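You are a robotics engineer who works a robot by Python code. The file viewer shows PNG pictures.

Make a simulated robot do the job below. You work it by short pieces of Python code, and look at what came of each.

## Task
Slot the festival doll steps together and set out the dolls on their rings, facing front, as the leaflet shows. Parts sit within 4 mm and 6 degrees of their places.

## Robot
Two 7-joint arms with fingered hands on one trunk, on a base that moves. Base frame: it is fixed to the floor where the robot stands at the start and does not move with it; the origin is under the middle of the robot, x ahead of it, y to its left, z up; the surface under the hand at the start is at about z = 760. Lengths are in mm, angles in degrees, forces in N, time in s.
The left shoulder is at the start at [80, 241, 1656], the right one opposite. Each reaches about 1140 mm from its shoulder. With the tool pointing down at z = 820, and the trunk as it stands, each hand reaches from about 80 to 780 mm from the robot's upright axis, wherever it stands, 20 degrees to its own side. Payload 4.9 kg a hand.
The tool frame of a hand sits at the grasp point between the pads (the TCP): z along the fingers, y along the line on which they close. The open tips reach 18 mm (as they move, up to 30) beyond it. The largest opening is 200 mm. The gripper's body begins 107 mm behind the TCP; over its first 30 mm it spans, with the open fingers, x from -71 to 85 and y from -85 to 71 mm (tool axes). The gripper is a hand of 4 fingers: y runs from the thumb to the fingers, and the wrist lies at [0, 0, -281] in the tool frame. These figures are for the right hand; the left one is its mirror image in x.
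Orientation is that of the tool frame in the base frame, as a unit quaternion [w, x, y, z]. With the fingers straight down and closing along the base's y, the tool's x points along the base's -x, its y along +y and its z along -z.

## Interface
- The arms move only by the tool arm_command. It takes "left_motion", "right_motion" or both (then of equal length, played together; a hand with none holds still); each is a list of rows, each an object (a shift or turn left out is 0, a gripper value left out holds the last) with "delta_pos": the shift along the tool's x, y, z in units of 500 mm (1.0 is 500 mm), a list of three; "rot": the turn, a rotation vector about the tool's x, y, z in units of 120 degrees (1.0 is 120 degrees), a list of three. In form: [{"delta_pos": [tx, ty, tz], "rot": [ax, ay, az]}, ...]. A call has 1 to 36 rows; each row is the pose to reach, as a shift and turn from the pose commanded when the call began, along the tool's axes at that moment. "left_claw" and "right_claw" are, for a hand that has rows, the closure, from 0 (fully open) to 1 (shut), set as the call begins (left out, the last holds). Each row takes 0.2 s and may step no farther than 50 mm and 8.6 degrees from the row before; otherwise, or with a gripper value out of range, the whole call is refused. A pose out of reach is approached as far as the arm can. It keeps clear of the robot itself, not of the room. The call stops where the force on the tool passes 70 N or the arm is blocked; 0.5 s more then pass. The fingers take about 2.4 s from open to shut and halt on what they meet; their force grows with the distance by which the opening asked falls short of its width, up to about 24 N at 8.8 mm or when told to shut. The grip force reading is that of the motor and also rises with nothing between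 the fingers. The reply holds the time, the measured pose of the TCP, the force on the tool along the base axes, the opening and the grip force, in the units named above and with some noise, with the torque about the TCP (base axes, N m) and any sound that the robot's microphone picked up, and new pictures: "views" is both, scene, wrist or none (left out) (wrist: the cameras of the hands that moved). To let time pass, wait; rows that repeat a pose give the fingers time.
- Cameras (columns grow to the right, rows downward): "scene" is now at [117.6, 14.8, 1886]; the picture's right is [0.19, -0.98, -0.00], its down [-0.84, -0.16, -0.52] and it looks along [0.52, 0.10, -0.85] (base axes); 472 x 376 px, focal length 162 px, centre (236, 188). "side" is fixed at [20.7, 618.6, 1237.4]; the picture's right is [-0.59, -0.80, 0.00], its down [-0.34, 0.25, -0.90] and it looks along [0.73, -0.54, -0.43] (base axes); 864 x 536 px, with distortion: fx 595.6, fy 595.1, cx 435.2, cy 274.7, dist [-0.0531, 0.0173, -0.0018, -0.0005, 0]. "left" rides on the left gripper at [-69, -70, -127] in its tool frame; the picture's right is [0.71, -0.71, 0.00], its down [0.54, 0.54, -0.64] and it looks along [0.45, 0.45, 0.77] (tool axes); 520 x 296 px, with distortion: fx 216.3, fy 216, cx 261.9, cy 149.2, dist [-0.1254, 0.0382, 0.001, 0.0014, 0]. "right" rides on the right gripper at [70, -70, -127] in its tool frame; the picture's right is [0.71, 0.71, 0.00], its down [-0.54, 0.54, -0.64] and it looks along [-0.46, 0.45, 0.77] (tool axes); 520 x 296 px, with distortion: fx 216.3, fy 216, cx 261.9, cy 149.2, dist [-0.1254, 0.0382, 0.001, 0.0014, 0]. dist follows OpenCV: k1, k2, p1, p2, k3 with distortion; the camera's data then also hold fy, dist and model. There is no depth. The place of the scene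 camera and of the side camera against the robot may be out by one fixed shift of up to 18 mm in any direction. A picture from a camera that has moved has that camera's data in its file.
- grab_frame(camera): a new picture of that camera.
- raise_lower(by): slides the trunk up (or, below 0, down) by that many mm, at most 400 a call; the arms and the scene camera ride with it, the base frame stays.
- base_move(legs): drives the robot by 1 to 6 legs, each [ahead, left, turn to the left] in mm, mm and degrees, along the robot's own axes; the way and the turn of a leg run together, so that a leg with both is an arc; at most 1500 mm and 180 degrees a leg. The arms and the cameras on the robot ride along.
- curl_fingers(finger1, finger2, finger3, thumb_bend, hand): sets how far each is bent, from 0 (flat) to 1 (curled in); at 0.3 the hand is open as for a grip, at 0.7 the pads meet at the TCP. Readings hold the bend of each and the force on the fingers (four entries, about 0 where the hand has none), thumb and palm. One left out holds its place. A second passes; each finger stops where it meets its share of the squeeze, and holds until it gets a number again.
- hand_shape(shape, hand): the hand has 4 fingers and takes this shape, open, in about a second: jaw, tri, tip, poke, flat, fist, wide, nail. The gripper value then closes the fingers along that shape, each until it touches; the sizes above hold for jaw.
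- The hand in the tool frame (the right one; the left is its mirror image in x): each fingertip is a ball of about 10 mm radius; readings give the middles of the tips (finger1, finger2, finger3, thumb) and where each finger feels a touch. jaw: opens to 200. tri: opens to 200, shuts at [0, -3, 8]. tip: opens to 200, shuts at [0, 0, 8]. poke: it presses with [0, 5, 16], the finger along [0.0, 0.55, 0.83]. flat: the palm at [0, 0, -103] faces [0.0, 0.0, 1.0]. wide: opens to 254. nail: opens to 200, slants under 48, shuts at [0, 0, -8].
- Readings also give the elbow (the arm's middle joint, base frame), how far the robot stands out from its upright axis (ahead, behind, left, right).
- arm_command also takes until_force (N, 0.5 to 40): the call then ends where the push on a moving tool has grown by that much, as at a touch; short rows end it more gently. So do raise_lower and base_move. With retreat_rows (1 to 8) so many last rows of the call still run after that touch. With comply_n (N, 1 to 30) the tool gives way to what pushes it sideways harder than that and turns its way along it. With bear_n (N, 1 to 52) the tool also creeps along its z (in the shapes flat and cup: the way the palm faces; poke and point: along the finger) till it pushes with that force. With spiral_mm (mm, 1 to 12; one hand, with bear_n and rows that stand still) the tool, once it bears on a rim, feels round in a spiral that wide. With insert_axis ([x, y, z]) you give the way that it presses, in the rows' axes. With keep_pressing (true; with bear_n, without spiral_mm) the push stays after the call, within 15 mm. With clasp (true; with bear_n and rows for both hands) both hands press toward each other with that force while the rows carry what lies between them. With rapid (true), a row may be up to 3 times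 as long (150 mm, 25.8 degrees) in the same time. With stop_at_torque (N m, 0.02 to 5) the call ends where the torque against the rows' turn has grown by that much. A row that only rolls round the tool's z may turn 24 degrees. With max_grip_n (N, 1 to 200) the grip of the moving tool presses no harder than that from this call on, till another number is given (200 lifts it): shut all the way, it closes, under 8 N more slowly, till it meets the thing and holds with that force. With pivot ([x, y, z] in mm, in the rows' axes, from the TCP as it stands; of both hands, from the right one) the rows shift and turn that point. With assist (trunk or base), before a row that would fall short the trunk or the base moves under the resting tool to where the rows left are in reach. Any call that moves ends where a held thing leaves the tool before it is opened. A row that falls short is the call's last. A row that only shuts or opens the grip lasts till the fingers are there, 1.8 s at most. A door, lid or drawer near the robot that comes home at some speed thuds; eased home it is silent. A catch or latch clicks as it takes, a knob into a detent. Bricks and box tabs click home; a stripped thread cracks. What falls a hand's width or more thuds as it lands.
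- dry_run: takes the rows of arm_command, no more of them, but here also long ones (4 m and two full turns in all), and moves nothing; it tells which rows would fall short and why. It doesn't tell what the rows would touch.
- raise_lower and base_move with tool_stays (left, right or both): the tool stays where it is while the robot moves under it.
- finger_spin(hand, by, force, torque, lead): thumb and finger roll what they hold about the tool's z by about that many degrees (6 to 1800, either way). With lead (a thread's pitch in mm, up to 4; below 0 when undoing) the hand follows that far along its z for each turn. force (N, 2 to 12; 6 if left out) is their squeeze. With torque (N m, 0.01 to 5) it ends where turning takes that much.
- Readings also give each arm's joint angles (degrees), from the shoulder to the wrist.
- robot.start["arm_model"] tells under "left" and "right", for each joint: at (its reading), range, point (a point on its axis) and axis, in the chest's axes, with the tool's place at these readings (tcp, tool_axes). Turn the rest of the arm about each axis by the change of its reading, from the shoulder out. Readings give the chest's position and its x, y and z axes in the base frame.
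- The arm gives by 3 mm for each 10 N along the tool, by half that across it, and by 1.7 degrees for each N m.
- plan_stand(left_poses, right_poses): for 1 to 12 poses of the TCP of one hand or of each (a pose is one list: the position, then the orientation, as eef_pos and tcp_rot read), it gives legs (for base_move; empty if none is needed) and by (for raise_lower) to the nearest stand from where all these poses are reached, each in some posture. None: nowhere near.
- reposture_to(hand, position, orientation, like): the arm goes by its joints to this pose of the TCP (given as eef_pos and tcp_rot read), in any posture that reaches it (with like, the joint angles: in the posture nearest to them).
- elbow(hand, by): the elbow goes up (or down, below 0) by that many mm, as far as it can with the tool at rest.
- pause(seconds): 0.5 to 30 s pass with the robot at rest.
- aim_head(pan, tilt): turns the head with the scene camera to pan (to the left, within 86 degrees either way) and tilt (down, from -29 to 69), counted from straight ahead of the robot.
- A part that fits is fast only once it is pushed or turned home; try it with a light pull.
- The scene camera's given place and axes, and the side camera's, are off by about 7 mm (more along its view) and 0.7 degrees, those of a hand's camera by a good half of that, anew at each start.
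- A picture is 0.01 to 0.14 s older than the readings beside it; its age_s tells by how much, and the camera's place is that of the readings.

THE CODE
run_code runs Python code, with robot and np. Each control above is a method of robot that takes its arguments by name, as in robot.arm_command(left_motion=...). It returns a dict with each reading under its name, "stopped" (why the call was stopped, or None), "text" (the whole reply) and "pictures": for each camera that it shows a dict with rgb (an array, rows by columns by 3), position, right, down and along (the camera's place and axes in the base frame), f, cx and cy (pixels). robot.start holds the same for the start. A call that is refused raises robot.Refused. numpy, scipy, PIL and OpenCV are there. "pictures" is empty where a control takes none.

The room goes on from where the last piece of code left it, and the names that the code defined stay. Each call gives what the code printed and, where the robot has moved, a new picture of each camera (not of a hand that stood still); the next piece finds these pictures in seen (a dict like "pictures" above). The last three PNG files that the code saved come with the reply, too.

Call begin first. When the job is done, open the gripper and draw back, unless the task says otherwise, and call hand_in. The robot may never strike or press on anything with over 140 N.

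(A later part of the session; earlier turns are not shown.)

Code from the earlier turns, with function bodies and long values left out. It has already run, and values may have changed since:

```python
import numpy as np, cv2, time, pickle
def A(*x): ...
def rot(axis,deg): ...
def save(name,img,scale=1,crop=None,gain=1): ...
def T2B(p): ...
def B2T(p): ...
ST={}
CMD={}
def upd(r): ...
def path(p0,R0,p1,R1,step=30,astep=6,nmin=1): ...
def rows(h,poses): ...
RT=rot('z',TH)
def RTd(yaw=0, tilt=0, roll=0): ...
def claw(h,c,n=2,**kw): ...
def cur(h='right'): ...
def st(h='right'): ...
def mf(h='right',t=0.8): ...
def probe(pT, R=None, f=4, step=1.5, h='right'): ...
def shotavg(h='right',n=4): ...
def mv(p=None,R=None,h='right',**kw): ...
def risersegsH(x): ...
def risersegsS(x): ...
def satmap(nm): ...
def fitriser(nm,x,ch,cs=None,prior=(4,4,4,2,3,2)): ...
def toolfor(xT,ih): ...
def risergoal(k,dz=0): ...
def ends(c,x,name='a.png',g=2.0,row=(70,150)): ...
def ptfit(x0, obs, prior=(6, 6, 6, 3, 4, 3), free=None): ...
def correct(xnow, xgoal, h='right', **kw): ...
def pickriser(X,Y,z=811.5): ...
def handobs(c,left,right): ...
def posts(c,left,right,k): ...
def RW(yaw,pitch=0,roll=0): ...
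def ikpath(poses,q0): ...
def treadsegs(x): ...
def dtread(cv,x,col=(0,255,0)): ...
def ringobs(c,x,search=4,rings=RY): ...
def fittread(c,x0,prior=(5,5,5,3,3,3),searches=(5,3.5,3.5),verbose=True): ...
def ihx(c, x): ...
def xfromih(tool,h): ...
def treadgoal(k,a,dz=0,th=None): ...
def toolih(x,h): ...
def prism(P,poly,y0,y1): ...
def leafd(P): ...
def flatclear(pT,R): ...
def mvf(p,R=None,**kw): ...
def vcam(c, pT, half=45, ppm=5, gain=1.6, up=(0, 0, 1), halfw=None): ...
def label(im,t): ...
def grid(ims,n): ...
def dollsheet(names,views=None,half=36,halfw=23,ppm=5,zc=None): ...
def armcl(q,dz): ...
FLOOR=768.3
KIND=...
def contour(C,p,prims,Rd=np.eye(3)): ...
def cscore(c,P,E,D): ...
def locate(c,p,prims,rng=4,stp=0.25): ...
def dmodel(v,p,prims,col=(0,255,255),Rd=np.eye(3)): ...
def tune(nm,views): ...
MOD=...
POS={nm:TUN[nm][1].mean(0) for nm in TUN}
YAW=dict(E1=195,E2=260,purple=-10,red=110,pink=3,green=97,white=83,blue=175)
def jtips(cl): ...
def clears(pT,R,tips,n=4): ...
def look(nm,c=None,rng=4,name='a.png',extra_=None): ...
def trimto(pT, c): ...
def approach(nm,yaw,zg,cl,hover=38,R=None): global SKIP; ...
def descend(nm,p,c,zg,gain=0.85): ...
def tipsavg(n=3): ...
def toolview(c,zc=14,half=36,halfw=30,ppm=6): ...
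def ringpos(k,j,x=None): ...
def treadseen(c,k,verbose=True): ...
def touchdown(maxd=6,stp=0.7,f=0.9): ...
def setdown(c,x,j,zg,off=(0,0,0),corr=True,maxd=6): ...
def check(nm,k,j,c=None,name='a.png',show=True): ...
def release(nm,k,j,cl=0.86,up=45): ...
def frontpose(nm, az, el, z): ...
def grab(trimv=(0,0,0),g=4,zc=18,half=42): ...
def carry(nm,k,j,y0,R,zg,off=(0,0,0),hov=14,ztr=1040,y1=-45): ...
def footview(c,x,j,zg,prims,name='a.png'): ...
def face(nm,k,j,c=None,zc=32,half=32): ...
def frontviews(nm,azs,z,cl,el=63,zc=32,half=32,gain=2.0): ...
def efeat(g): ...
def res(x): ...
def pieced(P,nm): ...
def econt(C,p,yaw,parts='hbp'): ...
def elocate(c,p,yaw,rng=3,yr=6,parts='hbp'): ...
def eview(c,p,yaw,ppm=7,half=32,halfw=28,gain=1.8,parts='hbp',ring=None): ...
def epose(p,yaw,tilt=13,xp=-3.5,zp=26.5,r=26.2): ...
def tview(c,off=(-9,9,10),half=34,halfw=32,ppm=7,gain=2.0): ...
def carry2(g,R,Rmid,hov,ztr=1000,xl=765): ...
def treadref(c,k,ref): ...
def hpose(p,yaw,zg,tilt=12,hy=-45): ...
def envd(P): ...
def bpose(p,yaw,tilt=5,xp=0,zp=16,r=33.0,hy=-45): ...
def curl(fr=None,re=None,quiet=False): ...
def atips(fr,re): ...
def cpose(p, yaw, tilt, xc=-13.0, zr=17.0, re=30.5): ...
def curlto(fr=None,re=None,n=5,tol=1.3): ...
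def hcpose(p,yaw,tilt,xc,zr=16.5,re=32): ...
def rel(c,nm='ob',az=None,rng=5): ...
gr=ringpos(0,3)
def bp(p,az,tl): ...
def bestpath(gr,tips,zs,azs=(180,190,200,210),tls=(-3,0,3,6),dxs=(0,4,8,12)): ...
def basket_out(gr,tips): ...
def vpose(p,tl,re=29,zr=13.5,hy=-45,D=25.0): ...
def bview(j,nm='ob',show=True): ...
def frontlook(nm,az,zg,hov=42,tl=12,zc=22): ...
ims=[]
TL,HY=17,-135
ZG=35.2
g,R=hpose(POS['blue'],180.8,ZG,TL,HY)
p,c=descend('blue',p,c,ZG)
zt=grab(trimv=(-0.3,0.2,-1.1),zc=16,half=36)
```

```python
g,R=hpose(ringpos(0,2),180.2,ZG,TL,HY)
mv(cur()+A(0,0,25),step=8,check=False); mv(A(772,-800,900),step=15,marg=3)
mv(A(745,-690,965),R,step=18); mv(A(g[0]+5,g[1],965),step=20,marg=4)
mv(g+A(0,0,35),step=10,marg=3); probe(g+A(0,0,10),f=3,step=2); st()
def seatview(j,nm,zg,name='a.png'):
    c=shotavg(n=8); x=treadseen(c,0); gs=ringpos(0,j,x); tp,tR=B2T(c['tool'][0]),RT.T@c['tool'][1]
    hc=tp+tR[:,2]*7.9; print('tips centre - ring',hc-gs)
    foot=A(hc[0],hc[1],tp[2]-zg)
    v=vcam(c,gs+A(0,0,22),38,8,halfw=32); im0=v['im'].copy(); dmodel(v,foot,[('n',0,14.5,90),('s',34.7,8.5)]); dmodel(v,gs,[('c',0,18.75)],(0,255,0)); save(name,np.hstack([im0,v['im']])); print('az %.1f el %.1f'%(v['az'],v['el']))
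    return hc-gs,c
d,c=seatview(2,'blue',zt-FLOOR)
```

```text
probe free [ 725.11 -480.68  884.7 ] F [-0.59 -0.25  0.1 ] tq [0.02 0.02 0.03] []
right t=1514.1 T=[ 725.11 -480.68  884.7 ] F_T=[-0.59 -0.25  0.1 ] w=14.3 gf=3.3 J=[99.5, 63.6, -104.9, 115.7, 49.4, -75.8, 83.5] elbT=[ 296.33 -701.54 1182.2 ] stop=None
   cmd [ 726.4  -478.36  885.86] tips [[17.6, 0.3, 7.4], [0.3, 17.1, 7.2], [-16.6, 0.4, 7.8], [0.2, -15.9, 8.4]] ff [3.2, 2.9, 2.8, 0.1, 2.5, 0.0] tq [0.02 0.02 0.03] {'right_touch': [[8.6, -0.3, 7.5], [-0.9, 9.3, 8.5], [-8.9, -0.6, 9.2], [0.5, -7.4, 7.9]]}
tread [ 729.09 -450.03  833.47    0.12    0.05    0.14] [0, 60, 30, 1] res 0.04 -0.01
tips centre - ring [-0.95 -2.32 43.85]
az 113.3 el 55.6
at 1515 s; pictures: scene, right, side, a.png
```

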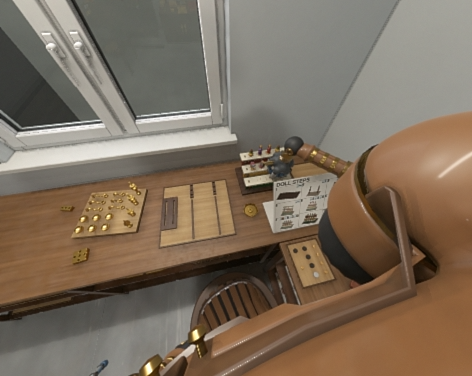

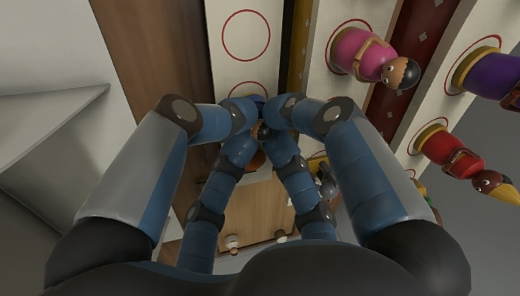

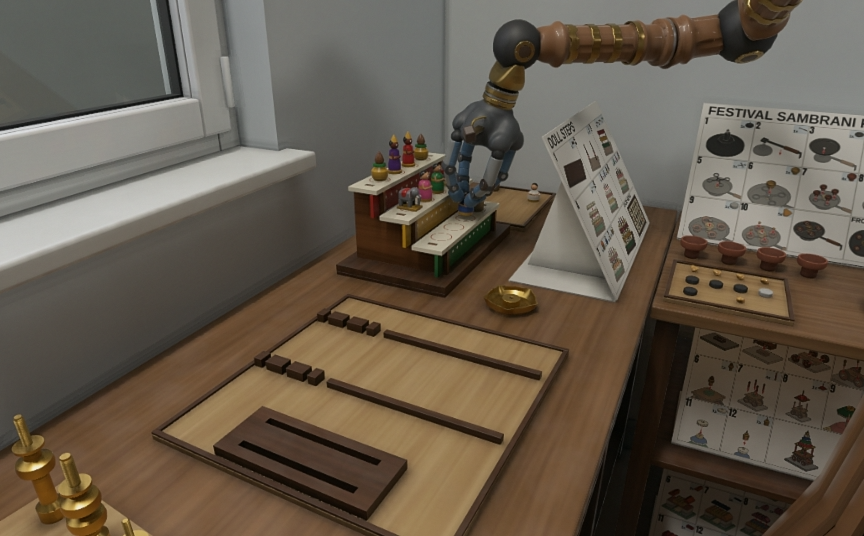

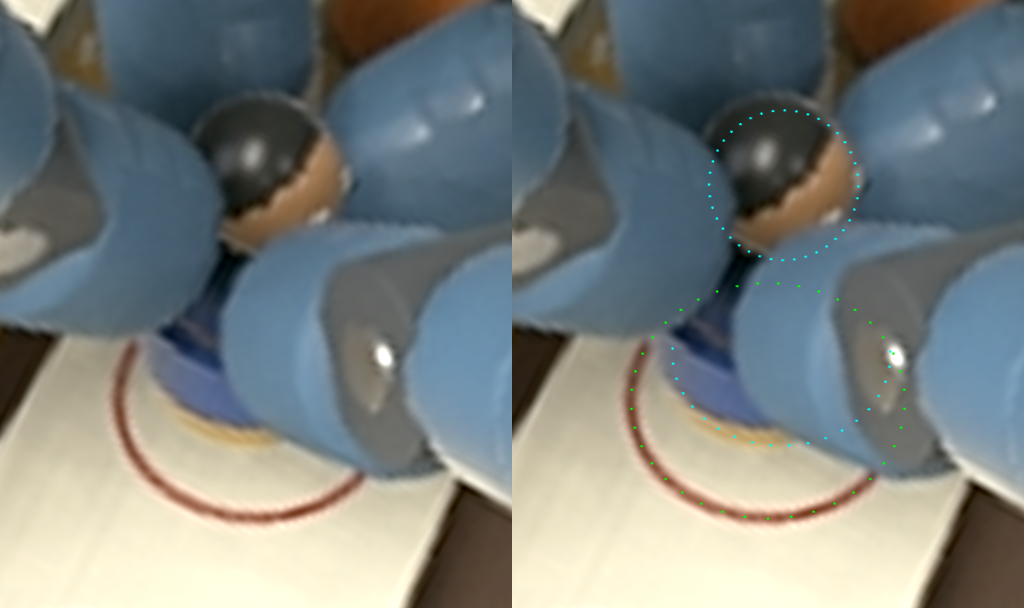

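```python
mv(cur()+A(0.7,2.0,0),check=False)
probe(cur()-A(0,0,6.5),f=3,step=1.2)
touchdown(7,stp=0.6,f=0.8); st()
d,c=seatview(2,'blue',zt-FLOOR)
```

```text
probe free [ 728.5  -477.28  879.2 ] F [ 0.04 -0.14 -0.4 ] tq [ 0.   -0.01  0.01] []
touch after 3.0 [np.float64(0.0), np.float64(0.0), np.float64(-0.0), np.float64(0.2), np.float64(1.3)] [-0.04 -0.35  1.33]
right t=1522.8 T=[ 727.65 -477.62  875.5 ] F_T=[ 0.03 -0.58  1.7 ] w=14.3 gf=2.6 J=[99.1, 62.9, -105.3, 114.8, 48.6, -75.4, 83.4] elbT=[ 299.92 -701.18 1177.3 ] stop=None
   cmd [ 727.1  -476.36  876.36] tips [[17.6, 0.3, 7.4], [0.1, 16.5, 8.7], [-16.6, 0.4, 7.8], [0.2, -15.9, 8.4]] ff [3.2, 3.4, 3.7, 0.1, 2.6, 0.1] tq [-0.04  0.    0.  ] {'right_touch': [[9.0, -0.2, 7.1], [0.2, 8.9, 7.9], [-11.0, -1.9, 13.7], [0.0, -7.9, 7.6]]}
tread [ 728.58 -449.83  833.7     0.03   -0.02   -0.14] [0, 60, 21, 1] res 0.05 -0.01
tips centre - ring [ 1.27 -0.18 34.38]
az 111.5 el 53.5
at 1523 s; pictures: scene, right, side, a.png
```

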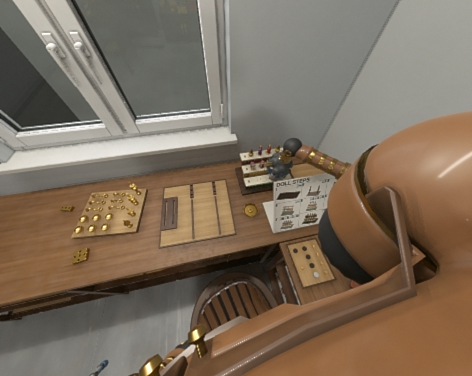

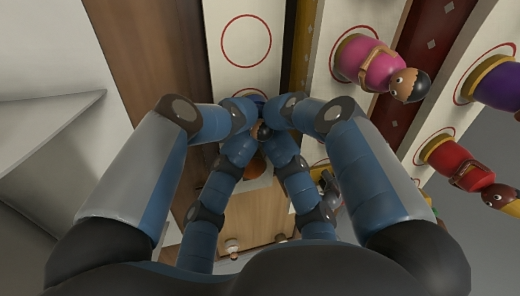

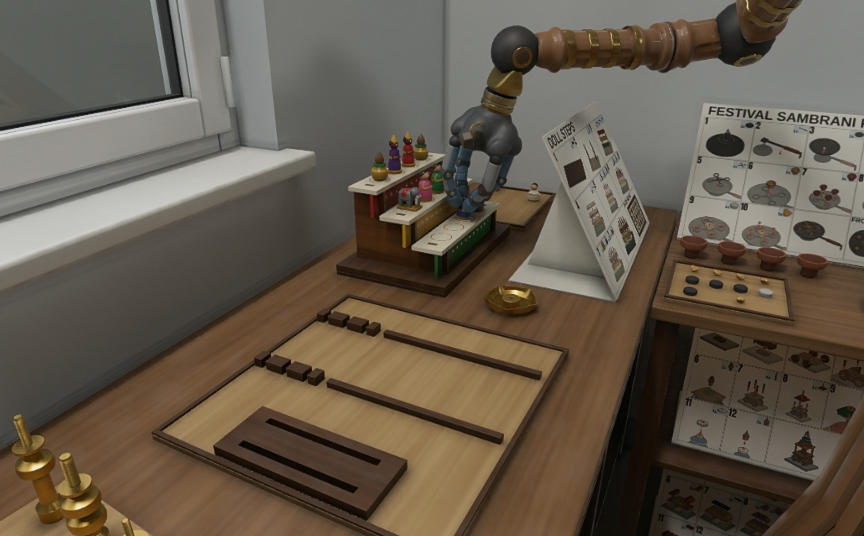

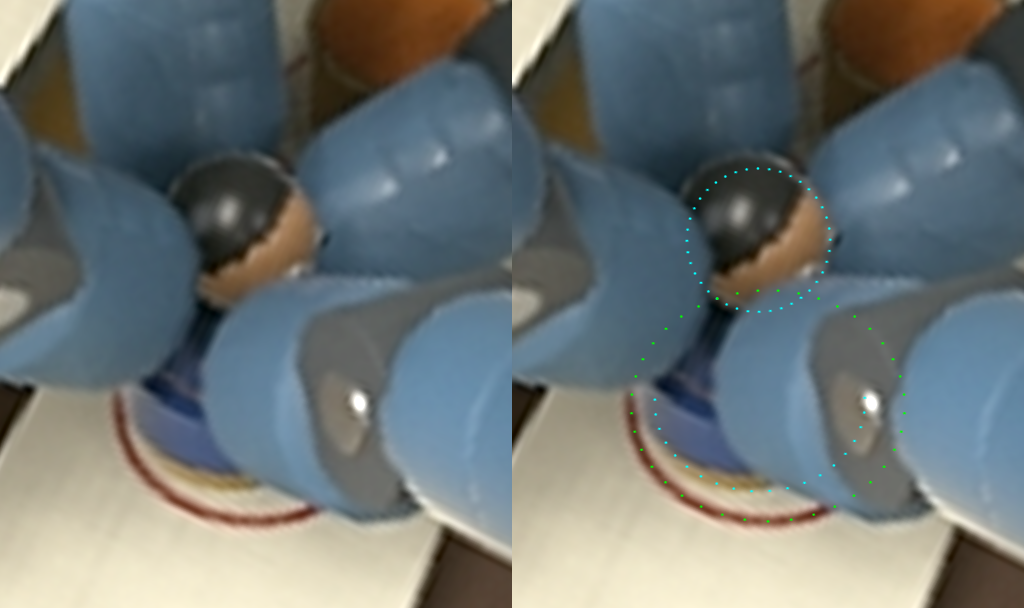

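```python
mv(cur()+A(-0.9,0,0.2),check=False)
print(clears(cur(),CMD['right'][1],jtips(0.88)))
claw('right',0.88,5,quiet=True); print(mf(),ST['right_finger forces'],ST['right_fingertips'])
POS['blue']=ringpos(0,2); YAW['blue']=180
probe(cur()+A(-0.5,0,14),f=3,step=1.5); probe(cur()+A(0,0,40),f=3,step=3); SKIP=set()
c=shotavg(n=8); im1=check('blue',0,2,c,show=False)
# front view with an upright hand
mv(A(722,-478,945),step=8,marg=4)
mv(A(722,-478,945),RTd(-45),step=8,astep=4,marg=4); claw('right',0.7,4,quiet=True)
mv(A(722,-478,922),step=6,marg=4)
c=shotavg(n=10); im2=face('blue',0,2,c,zc=22,half=28); im3=check('blue',0,2,c,show=False)
save('a.png',np.hstack([im1,im3])); save('b.png',im2)
```

```text
[('steps', 2.1), ('E1', 14.8), ('pink', 16.6), ('green', 19.3)]
[ 0.28 -0.03 -0.2 ] [0.1, 0.0, 0.1, 0.0, 0.0, 0.0] [[20.8, -0.4, 8.7], [0.0, 21.3, 7.8], [-22.1, 0.0, 7.4], [0.5, -20.8, 8.2]]
probe free [ 726.37 -476.82  890.8 ] F [-0.08  0.49  0.  ] tq [-0.03  0.04 -0.03] []
probe free [ 726.77 -476.92  929.2 ] F [ 0.62 -0.33  0.1 ] tq [-0.06 -0.   -0.01] []
blue off ring [1. 1.] score 1.42 az 113 el 62
blue off [1. 1.] cam az rel. tread 181.4 el 61.8
blue off ring [1. 1.] score 1.67 az -179 el 62
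at 1542 s; pictures: scene, right, side, a.png, b.png
```

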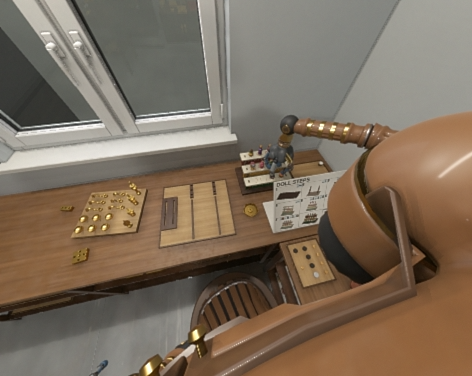

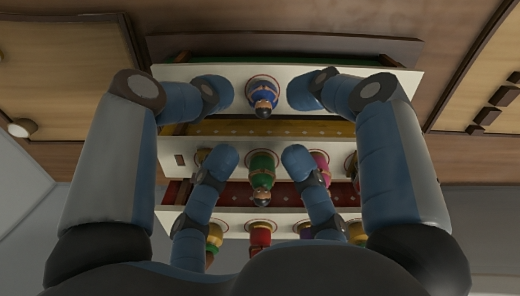

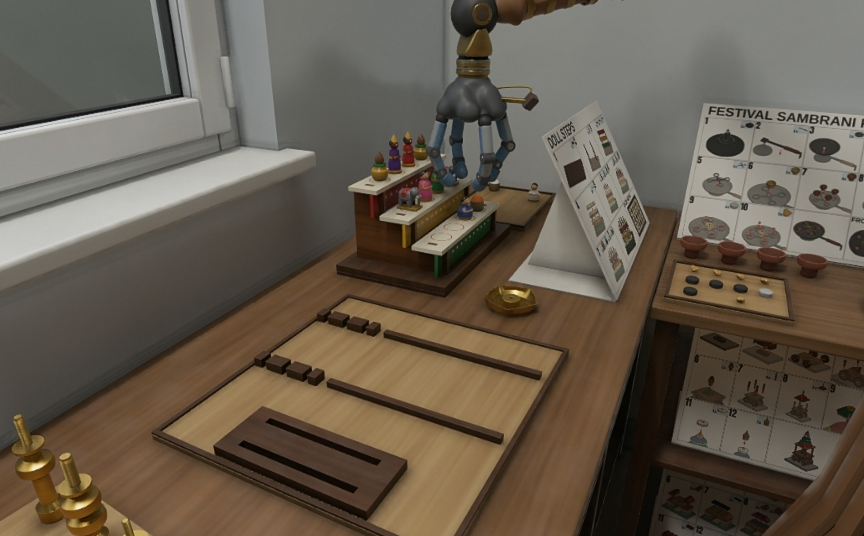

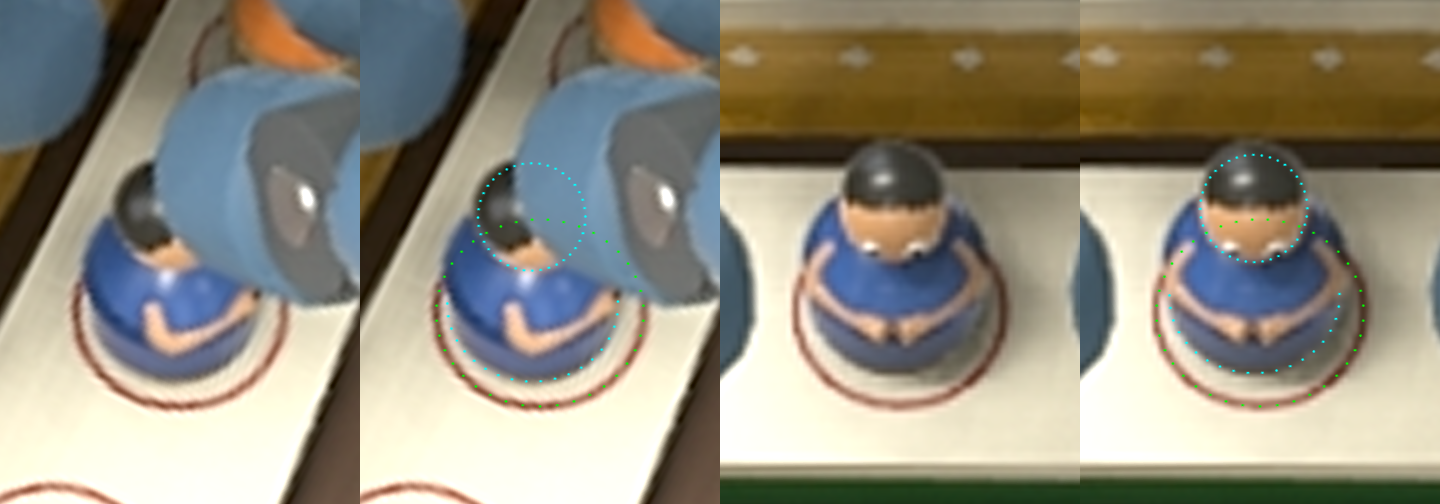

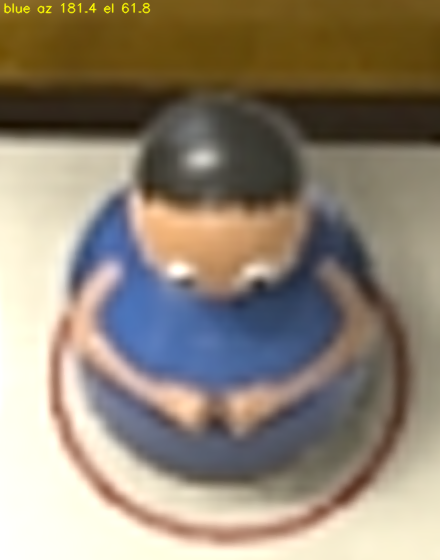

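```python
POS['blue']=ringpos(0,2)+A(1,1,0)
mv(A(730,-480,965),step=8,marg=4); mv(A(760,-700,965),step=22,marg=4)
SKIP={'wb'}
for az in (100,115,130,145):
    for tl in (3,6):
        g,R=hcpose(POS['wb'],az,tl,-25,zr=16)
        ps=path(*CMD['right'],T2B(g+A(0,0,60)),R,40,8)+[(T2B(g+A(0,0,30)),R),(T2B(g),R)]
        print(az,tl,clears(g,R,atips(15,39),3),robot.dry_run(right_motion=rows('right',ps))['text'][:230].replace('\n',' | '))
SKIP=set()
```

```text
100 3 [('rim', 1.6), ('table', 6.6), ('rwall', 18.7)] right hand would fall short: row 13 (row 13: the arm is stretched; short by 6.0 mm and 0.0 degrees; the last pose is in reach with the trunk moved by -50.0 mm; with assist the robot looks for a place from which the rows are in rea
100 6 [('rim', 1.8), ('table', 4.8), ('rwall', 21.7)] every row is in reach | right fingertips at the last pose, as now bent (base frame): [[1126.0, -338.0, 779.0], [1161.0, -383.0, 785.0], [1117.0, -418.0, 785.0], [1082.0, -373.0, 779.0]]
115 3 [('rim', 1.3), ('table', 6.6), ('rwall', 7.5)] every row is in reach | right fingertips at the last pose, as now bent (base frame): [[1111.0, -343.0, 782.0], [1157.0, -377.0, 785.0], [1123.0, -422.0, 785.0], [1078.0, -388.0, 782.0]]
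115 6 [('rim', 1.6), ('table', 4.8), ('rwall', 10.3)] every row is in reach | right fingertips at the last pose, as now bent (base frame): [[1112.0, -343.0, 779.0], [1157.0, -377.0, 785.0], [1123.0, -422.0, 785.0], [1078.0, -388.0, 779.0]]
130 3 [('rim', -0.9), ('rwall', -0.7), ('table', 6.6)] every row is in reach | right fingertips at the last pose, as now bent (base frame): [[1098.0, -351.0, 782.0], [1151.0, -372.0, 785.0], [1130.0, -425.0, 785.0], [1077.0, -404.0, 782.0]]
130 6 [('rim', -0.6), ('rwall', 1.7), ('table', 4.8)] every row is in reach | right fingertips at the last pose, as now bent (base frame): [[1098.0, -352.0, 779.0], [1151.0, -372.0, 785.0], [1130.0, -425.0, 785.0], [1077.0, -404.0, 779.0]]
145 3 [('rwall', -5.2), ('rim', -1.0), ('table', 6.6)] every row is in reach | right fingertips at the last pose, as now bent (base frame): [[1087.0, -363.0, 782.0], [1144.0, -370.0, 785.0], [1137.0, -426.0, 785.0], [1081.0, -419.0, 782.0]]
145 6 [('rwall', -3.5), ('rim', -0.8), ('table', 4.8)] every row is in reach | right fingertips at the last pose, as now bent (base frame): [[1088.0, -363.0, 779.0], [1144.0, -370.0, 785.0], [1137.0, -426.0, 785.0], [1081.0, -419.0, 779.0]]
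at 1546 s; pictures: scene, right, side
```

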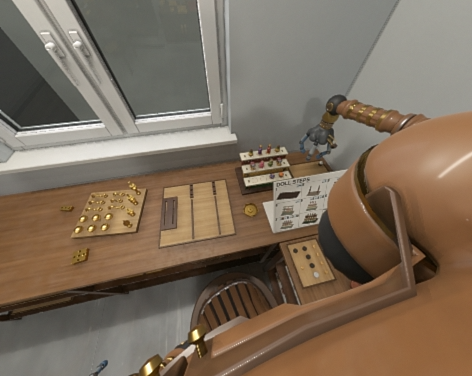

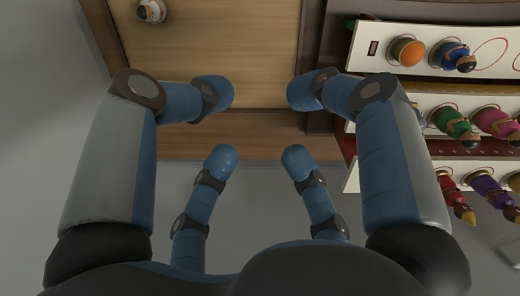

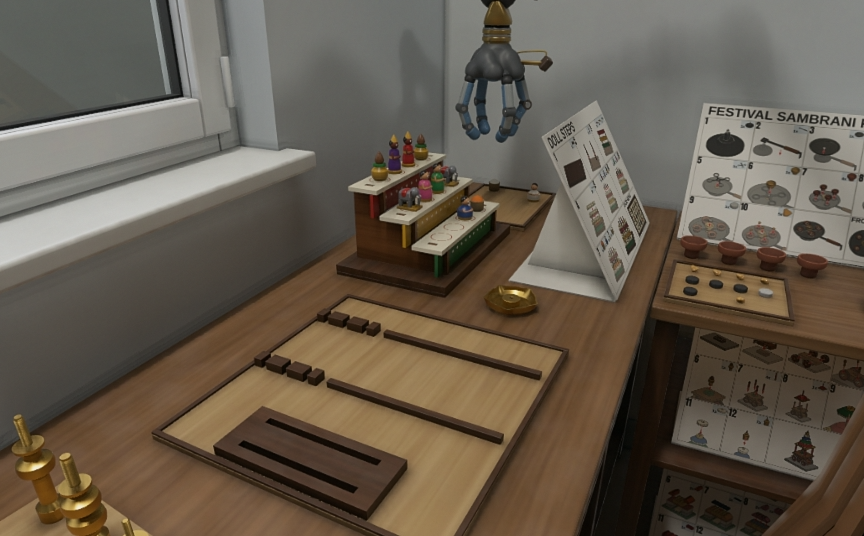

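```python
AZ=118; TLB=5
g,R=hcpose(POS['wb'],AZ,TLB,-25,zr=15.8)
mv(A(780,-800,930),R,step=18,astep=5,marg=5); claw('right',0.71,3,max_grip_n=5,quiet=True)
mv(g+A(0,0,70),step=12,marg=4); st()
mv(g+A(0,0,36),step=8,marg=4); st()
c=shotavg(n=8); p,sc=locate(c,POS['wb'],[('n',-0.5,14.0,80),('c',18.5,15.2)],5); print(p,sc,p-POS['wb'],B2T(c['tool'][0])-cur())
v=vcam(c,p+A(0,0,14),34,8,halfw=36,gain=1.7); im0=v['im'].copy(); dmodel(v,p,[('n',-0.5,14.0,80),('c',18.5,15.2)]); save('a.png',np.hstack([im0,v['im']]))
```

```text
right t=1552.4 T=[ 804.89 -862.08  858.2 ] F_T=[-0.12  0.41 -0.5 ] w=57.8 gf=0.1 J=[81.1, 75.4, -100.0, 44.3, 82.9, -69.1, 0.7] elbT=[ 425.19 -684.77 1268.9 ] stop=None
   cmd [ 803.3  -860.84  859.8 ] tips [[37.8, -0.3, 7.8], [-0.4, 37.7, 8.8], [-37.5, -0.6, 8.1], [-0.1, -38.2, 8.0]] ff [0.0, 0.1, 0.0, 0.1, 0.0, 0.1] tq [0.03 0.01 0.  ] {'right_touch': [[9.2, 0.2, 7.7], [0.0, 8.5, 8.3], [-9.3, -1.1, 9.7], [0.1, -8.2, 8.5]]}
right t=1554.1 T=[ 806.78 -861.73  826.  ] F_T=[-0.41 -0.12  0.1 ] w=57.8 gf=0.0 J=[78.4, 73.1, -101.1, 38.7, 84.0, -66.2, -1.8] elbT=[ 439.61 -670.01 1250.1 ] stop=None
   cmd [ 803.3  -860.84  825.8 ] tips [[37.8, -0.3, 7.8], [-0.4, 37.7, 8.8], [-37.5, -0.6, 8.1], [-0.1, -38.2, 8.0]] ff [0.0, 0.1, 0.1, 0.1, 0.0, 0.0] tq [ 0.02 -0.01  0.03] {'right_touch': [[9.2, 0.2, 7.7], [0.0, 8.5, 8.3], [-9.3, -1.1, 9.7], [0.1, -8.2, 8.5]]}
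[ 815.31 -881.43  768.3 ] 1.609646 [0. 2. 0.] [ 3.78 -1.19 -0.59]
at 1555 s; pictures: scene, right, side, a.png
```

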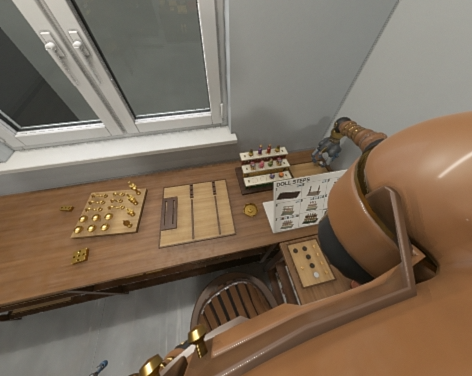

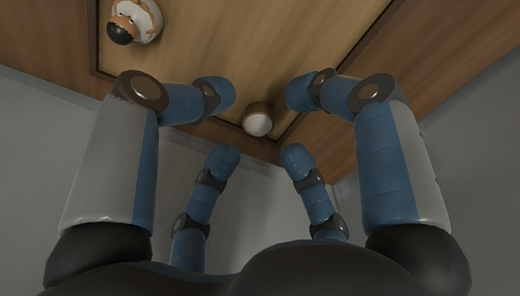

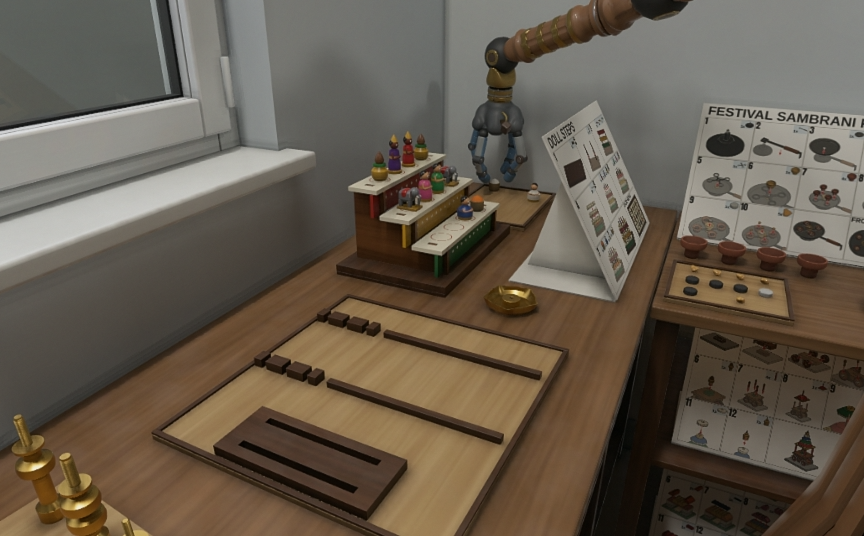

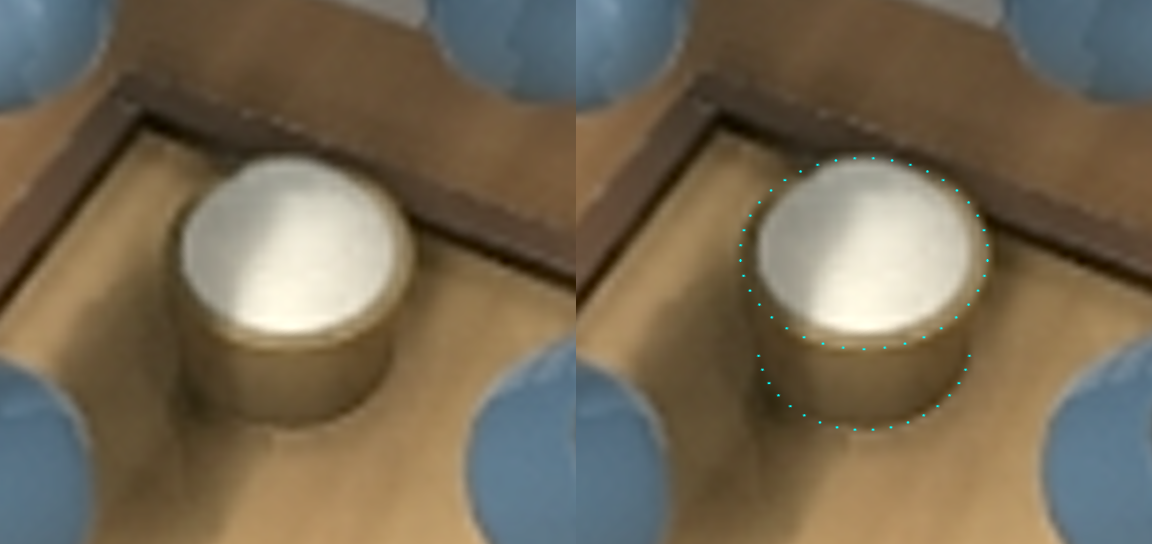

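```python
POS['wb']=p; SKIP={'wb'}
err=B2T(c['tool'][0])-cur()
curlto(15,38.5)
g,R=hcpose(POS['wb'],AZ,TLB,-24.0,zr=15.8); t=g-A(err[0],err[1],0)*0.9+A(0,0,0.6)
mv(t+A(0,0,35),R,marg=2)
hit=probe(t+A(0,0,15),f=2.5,step=2); c=shotavg(n=4); err=B2T(c['tool'][0])-cur(); print(err)
t=g-A(err[0],err[1],0)*0.9+A(0,0,0.6); mv(t+A(0,0,15),check=False)
hit=probe(t,f=2.5,step=1.5)
c=shotavg(n=6); st(); p=rel(c,'wb')
v=vcam(c,p+A(0,0,14),36,8,halfw=42,gain=1.8); dmodel(v,p,MOD['bask']); save('a.png',v['im'])
```

```text
tips [[15.3, -0.2, 7.8], [-0.1, 39.8, 8.7], [-39.1, 0.4, 8.6], [0.8, -13.7, 8.1]] ff [0.1, 0.0, 0.0, 0.1, 0.0, 0.1]
probe free [ 802.33 -859.02  804.  ] F [-0.31  0.28 -0.2 ] tq [ 0.   -0.04  0.  ] []
[ 2.44 -1.68 -0.39]
probe free [ 803.65 -859.95  790.7 ] F [-0.18 -0.13 -0.8 ] tq [-0.   -0.01 -0.01] []
right t=1567.6 T=[ 803.69 -859.86  790.8 ] F_T=[-0.17  0.32  0.7 ] w=5.9 gf=0.0 J=[76.0, 70.1, -99.9, 33.2, 83.3, -64.2, -4.6] elbT=[ 452.01 -650.1  1230.5 ] stop=None
   cmd [ 801.57 -858.21  790.4 ] tips [[15.3, -0.2, 7.8], [-0.1, 39.8, 8.7], [-39.1, 0.4, 8.6], [0.8, -13.7, 8.1]] ff [0.0, 0.0, 0.0, 0.1, 0.0, 0.0] tq [0.01 0.02 0.02] {'right_touch': [[9.2, 0.2, 7.7], [0.0, 8.5, 8.3], [-9.3, -1.1, 9.7], [0.1, -8.2, 8.5]]}
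wb [ 815.56 -886.18  768.3 ] 1.61 tips (fwd,left,up) [[38.6, -11.5, 13.6], [-0.4, -29.2, 16.1], [-0.6, 26.2, 16.3], [37.7, 8.3, 13.4]]
at 1568 s; pictures: scene, right, side, a.png
```

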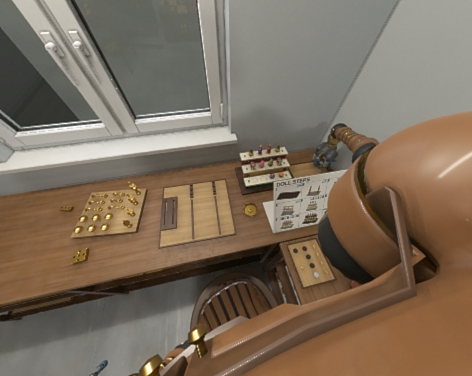

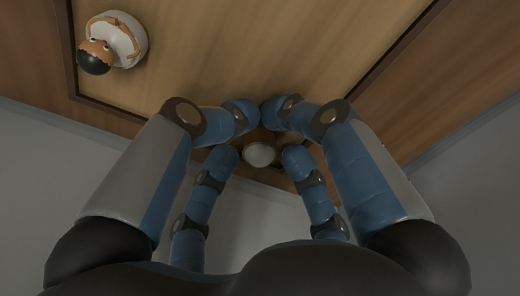

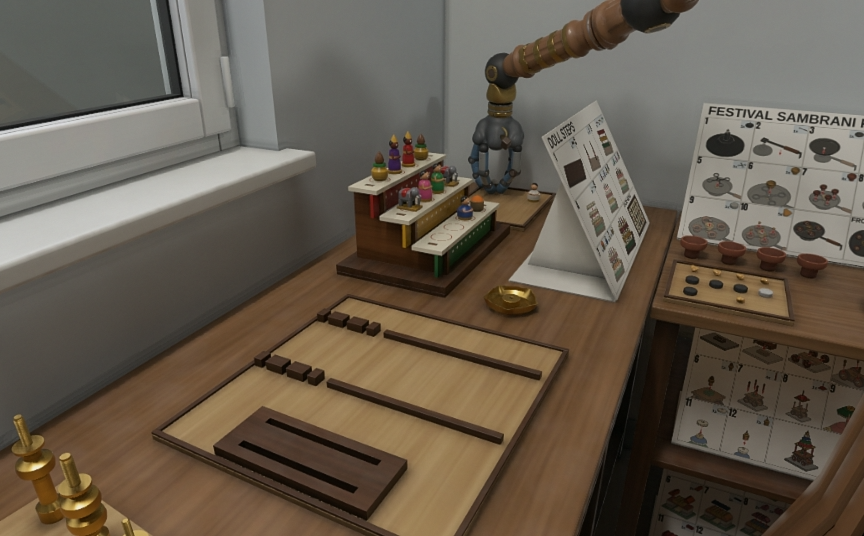

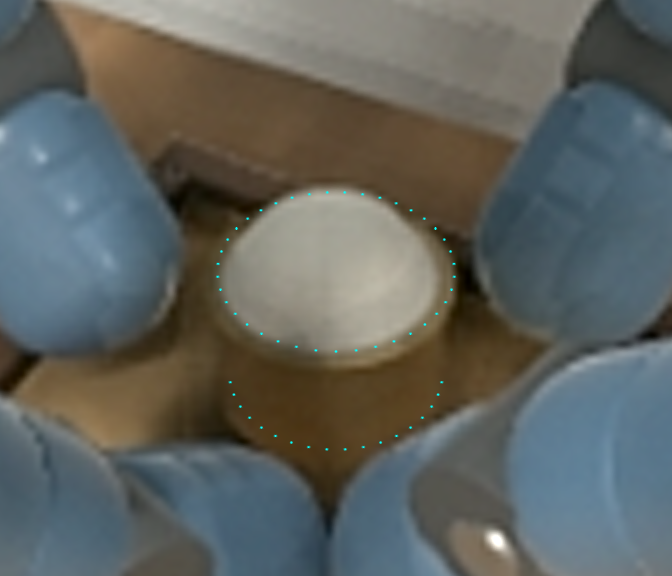

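```python
mv(cur()+rot('z',AZ)@A(-0.7,0.5,-0.3),check=False)
ims=[]
for re in (34,31,26):
    curl(None,re); upd(robot.pause(seconds=0.8)); c=shotavg(n=3); print(ST['right_fingertips'],ST['right_finger forces']); ims.append(tview(c,(-12,12,10),36,28,5.5))
tB=B2T(c['tool'][0]); print(tB)
if min(ST['right_finger forces'][1:3])>1:
    probe(cur()+A(0,0.5,8),f=3,step=1.5); upd(robot.pause(seconds=3)); c=shotavg(n=3); st(); ims.append(tview(c,(-12,12,10),36,28,5.5))
save('a.png',np.hstack(ims))
```

```text
curl None 34 tips [[15.3, -0.2, 7.8], [0.0, 34.9, 7.8], [-36.6, 0.4, 8.2], [0.8, -13.7, 8.1]] ff [0.1, 0.0, 0.0, 0.0, 0.1, 0.0] bend [0.68, 0.6, 0.6, 0.68] gf 0.0 None None
[[15.3, -0.2, 7.8], [0.0, 34.9, 7.8], [-35.7, -0.1, 7.1], [0.8, -13.7, 8.1]] [0.0, 0.0, 0.1, 0.1, 0.1, 0.0]
curl None 31 tips [[15.3, -0.2, 7.8], [-0.1, 32.4, 9.2], [-32.2, -0.1, 8.1], [0.8, -13.7, 8.1]] ff [0.0, 1.2, 1.2, 0.0, 0.0, 0.0] bend [0.68, 0.61, 0.61, 0.68] gf 1.3 None [None, [-5.3, 26.6, 7.8], [-25.4, 6.2, 8.6], None]
[[15.3, -0.2, 7.8], [-0.2, 33.9, 7.9], [-32.2, -0.1, 8.1], [0.8, -13.7, 8.1]] [0.1, 1.2, 1.2, 0.1, 0.0, 0.1]
curl None 26 tips [[15.3, -0.2, 7.8], [0.6, 32.1, 9.2], [-31.4, -0.4, 8.5], [0.8, -13.7, 8.1]] ff [0.0, 2.0, 1.8, 0.0, 0.0, 0.1] bend [0.68, 0.61, 0.61, 0.68] gf 2.2 None [None, [-5.6, 26.8, 8.1], [-25.3, 5.3, 9.4], None]
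[[15.3, -0.2, 7.8], [-0.1, 32.3, 9.7], [-31.4, -0.4, 8.5], [0.8, -13.7, 8.1]] [0.0, 2.1, 1.8, 0.0, 0.0, 0.1]
[ 803.33 -861.26  790.56]
probe free [ 803.44 -861.2   798.7 ] F [-0.41 -0.12  0.  ] tq [ 0.03  0.02 -0.02] []
right t=1581.2 T=[ 803.62 -861.07  798.5 ] F_T=[0.05 0.09 0.  ] w=5.9 gf=2.0 J=[76.7, 70.7, -99.7, 34.6, 82.9, -64.9, -3.9] elbT=[ 447.01 -654.81 1233.5 ] stop=None
   cmd [ 801.46 -858.56  798.1 ] tips [[15.3, -0.2, 7.8], [-0.2, 32.6, 9.6], [-31.4, -0.4, 8.5], [0.8, -13.7, 8.1]] ff [0.0, 1.7, 1.8, 0.0, 0.0, 0.0] tq [0.   0.   0.01] {'right_touch': [None, [-7.1, 27.4, 9.8], [-24.8, 4.7, 9.0], None]}
at 1581 s; pictures: scene, right, side, a.png
```

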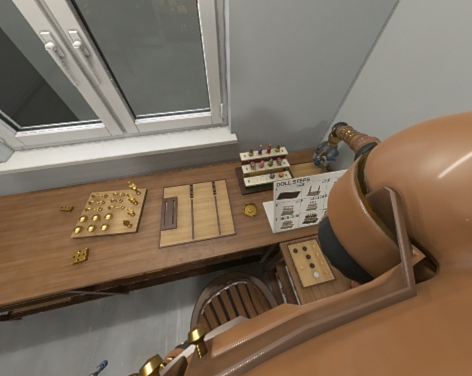

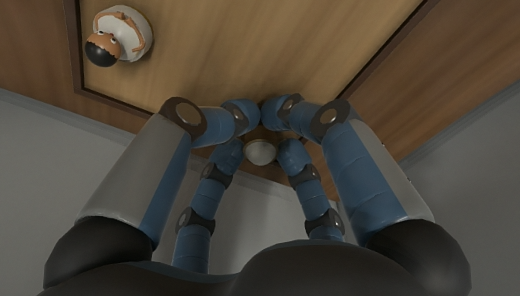

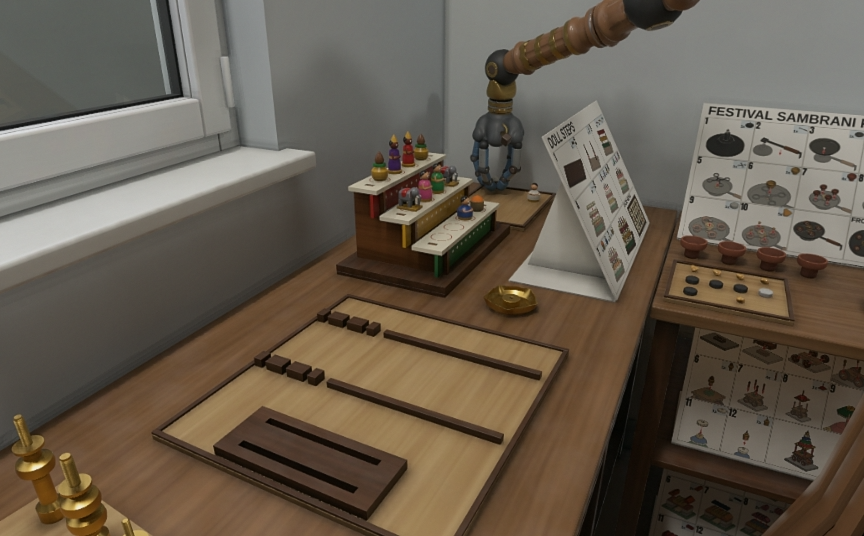

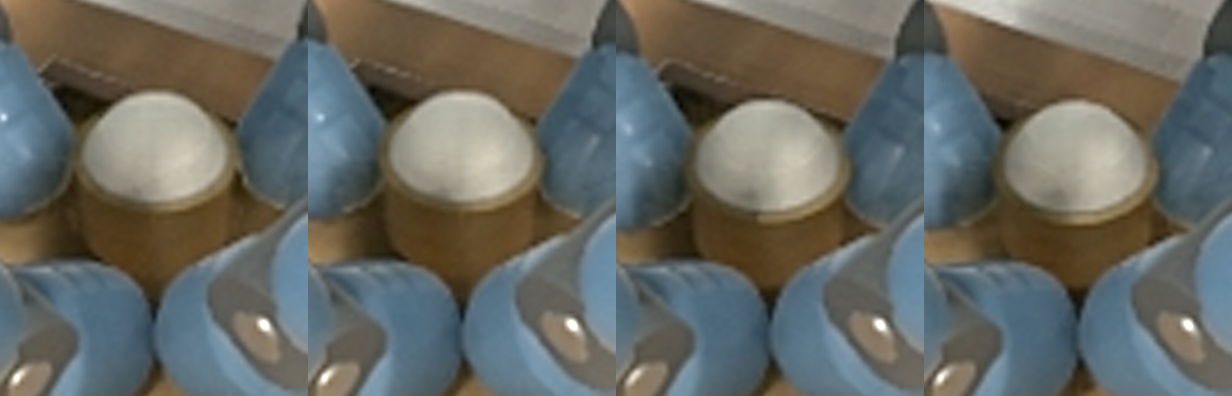

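```python
gr=ringpos(0,0)
R5=hcpose(gr,180,TLB,-24)[1]; offT=(RT.T@R5).T@A(22.3,0,-22.2)
mv(cur()+A(-2,3,30),step=5,check=False); mv(A(790,-830,880),step=10,marg=2)
mv(A(760,-760,935),hcpose(gr,150,TLB,-24)[1],step=12,astep=4)
mv(A(730,-660,960),R5,step=12,astep=4); st()
mv(A(714,gr[1],960),step=15,marg=4); st()
mv(*bp(gr+A(0,0,75),180,0),step=4,astep=1.5,marg=5)
for z,dx,tl in ((50,1,0),(28,0,0),(18,-1,0),(9,-1,3)):
    p,Ra=bp(gr+A(dx,0,z),180,tl); print(clears(p,Ra,atips(15,32),3))
    if probe(p,Ra,f=3,step=2): break
    print(z,mf(),ST['right_finger forces'])
BM=[('c',18.5,15.3)]
c=shotavg(n=8); x=treadseen(c,0); gs=ringpos(0,0,x); tp,tR=B2T(c['tool'][0]),RT.T@c['tool'][1]; foot=tp+tR@offT; print('foot-ring',foot-gs)
v=vcam(c,gs+A(0,0,18),36,8,halfw=36); im0=v['im'].copy(); dmodel(v,foot,BM+[('n',0,14,80)]); dmodel(v,gs,[('c',0,18.75)],(0,255,0)); save('a.png',np.hstack([im0,v['im']]))
```

```text
right t=1590.4 T=[ 730.75 -660.93  959.9 ] F_T=[0.52 0.97 0.2 ] w=5.9 gf=1.7 J=[98.1, 85.4, -104.1, 97.6, 81.6, -72.0, -26.0] elbT=[ 311.02 -749.1  1339.2 ] stop=None
   cmd [ 730. -660.  960.] tips [[15.3, -0.2, 7.8], [-0.2, 32.6, 9.6], [-31.4, -0.4, 8.5], [0.8, -13.7, 8.1]] ff [0.0, 1.8, 1.7, 0.1, 0.0, 0.0] tq [ 0.02 -0.    0.04] {'right_touch': [None, [-6.0, 27.4, 8.8], [-24.7, 5.1, 9.0], None]}
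right t=1594.9 T=[ 713.65 -368.24  958.2 ] F_T=[ 0.04 -0.14 -0.7 ] w=5.9 gf=1.7 J=[80.2, 81.4, -105.1, 118.0, 70.7, -78.3, 13.6] elbT=[ 434.61 -688.99 1317.7 ] stop=None
   cmd [ 714.   -365.75  960.  ] tips [[15.3, -0.2, 7.8], [-0.2, 32.6, 9.6], [-31.4, -0.4, 8.5], [0.8, -13.7, 8.1]] ff [0.0, 1.7, 1.7, 0.0, 0.0, 0.0] tq [-0.    0.01 -0.01] {'right_touch': [None, [-7.1, 27.6, 8.9], [-25.6, 5.3, 9.1], None]}
[('pink', 20.6), ('leaf', 21.5), ('E2', 24.3)]
probe free [ 708.89 -367.41  906.5 ] F [-0.33 -0.62  0.7 ] tq [0.02 0.01 0.01] []
50 [ 0.06 -0.17 -0.27] [0.0, 1.7, 1.7, 0.0, 0.0, 0.1]
[('pink', 11.2), ('steps', 11.5), ('leaf', 13.5)]
probe free [ 707.79 -366.71  884.9 ] F [ 0.71 -0.15  0.3 ] tq [-0.01  0.02  0.01] []
28 [-0.13 -0.09 -0.3 ] [0.0, 1.7, 1.8, 0.1, 0.0, 0.0]
[('steps', 7.3), ('pink', 9.7), ('leaf', 13.8)]
probe free [ 707.16 -366.83  873.4 ] F [ 0.48 -0.37 -0.2 ] tq [-0.    0.01 -0.01] []
18 [ 0.16  0.23 -0.24] [0.1, 1.6, 1.7, 0.0, 0.0, 0.0]
[('steps', 8.1), ('pink', 10.0), ('leaf', 13.3)]
probe free [ 704.63 -367.75  864.5 ] F [ 0.57 -0.42 -0.2 ] tq [-0.01 -0.02  0.01] []
9 [ 0.33 -0.02 -0.27] [0.0, 1.6, 1.6, 0.0, 0.1, 0.0]
tread [ 728.94 -450.63  833.64    0.2    -0.25    0.11] [10, 9, 20, 41] res 0.05 -0.0
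foot-ring [-1.39 -0.97  7.77]
at 1609 s; pictures: scene, right, side, a.png
```

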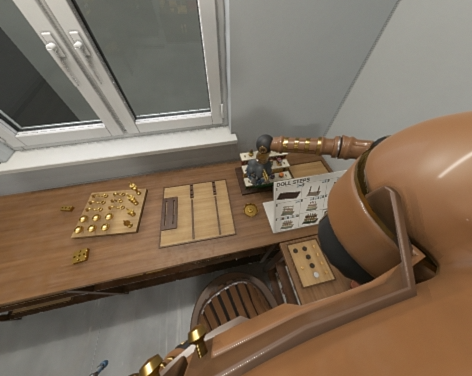

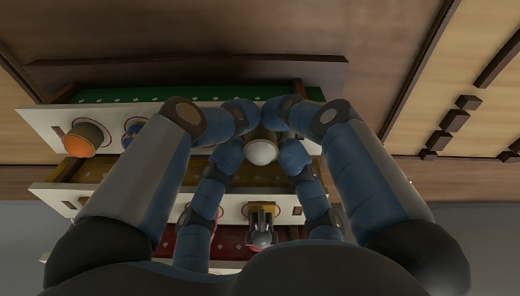

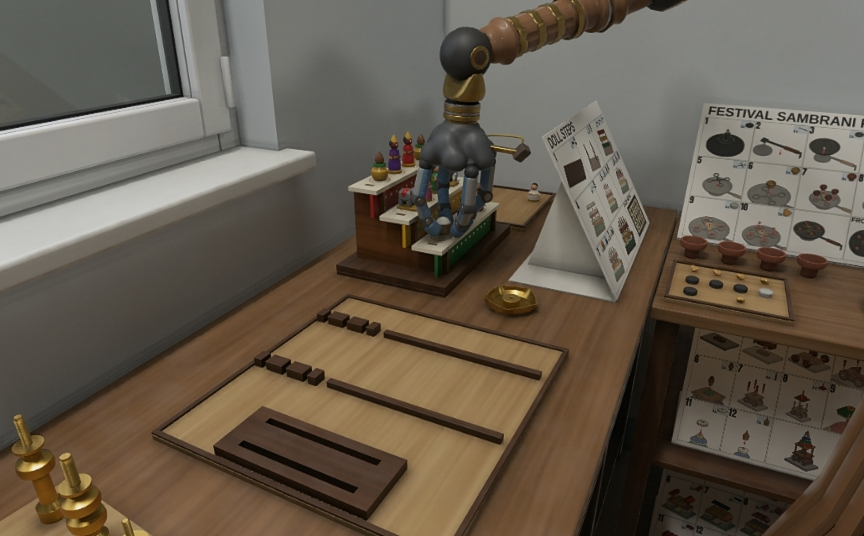

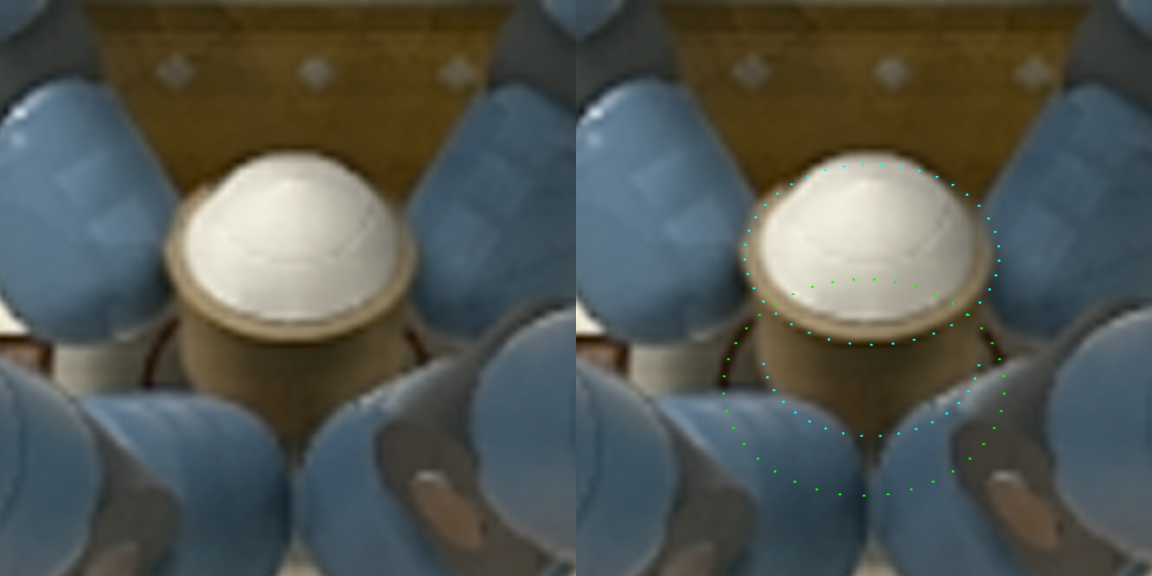

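```python
p,Ra=bp(gr+A(0.6,0.3,3.0),180,4.5)
probe(p,Ra,f=3,step=1.2)
touchdown(7,stp=0.6,f=0.7)
print(clears(cur(),CMD['right'][1],atips(15,36.5)))
def bv2(j):
    c=shotavg(n=8); x=treadseen(c,0); gs=ringpos(0,j,x); tp,tR=B2T(c['tool'][0]),RT.T@c['tool'][1]; print('foot-ring',tp+tR@offT-gs,'tool-ring',tp-gs)
    v=vcam(c,gs+A(0,0,18),34,8,halfw=32); dmodel(v,gs,BM+[('n',0,14,80)]); dmodel(v,gs,[('c',0,18.75)],(0,255,0)); return v['im']
i1=bv2(0)
curlto(None,36.5); print(mf())
i2=bv2(0); save('a.png',np.hstack([i1,i2]))
```

```text
probe free [ 706.8  -368.79  858.4 ] F [ 0.03 -0.58 -0.5 ] tq [ 0.03  0.01 -0.01] []
touch after 3.0 [np.float64(0.1), np.float64(0.2), np.float64(0.2), np.float64(0.6), np.float64(0.8)] [ 0.18 -0.48  0.82]
[('steps', 2.1), ('pink', 6.7), ('leaf', 16.9), ('E2', 26.0)]
tread [ 729.05 -451.03  834.57    0.15    0.     -0.01] [4, 13, 22, 41] res 0.07 -0.03
foot-ring [-0.21 -0.92 -1.35] tool-ring [-22.26  -0.93  21.1 ]
tips [[15.3, -0.2, 7.8], [0.1, 36.8, 10.2], [-36.1, -0.7, 9.3], [0.8, -13.7, 8.1]] ff [0.0, 0.1, 0.0, 0.1, 0.1, 0.1]
[0.33 0.11 0.2 ]
tread [ 728.96 -451.14  834.61    0.12   -0.21   -0.07] [17, 10, 23, 42] res 0.08 -0.01
foot-ring [-0.18 -0.88 -1.55] tool-ring [-22.21  -0.85  20.92]
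at 1620 s; pictures: scene, right, side, a.png
```

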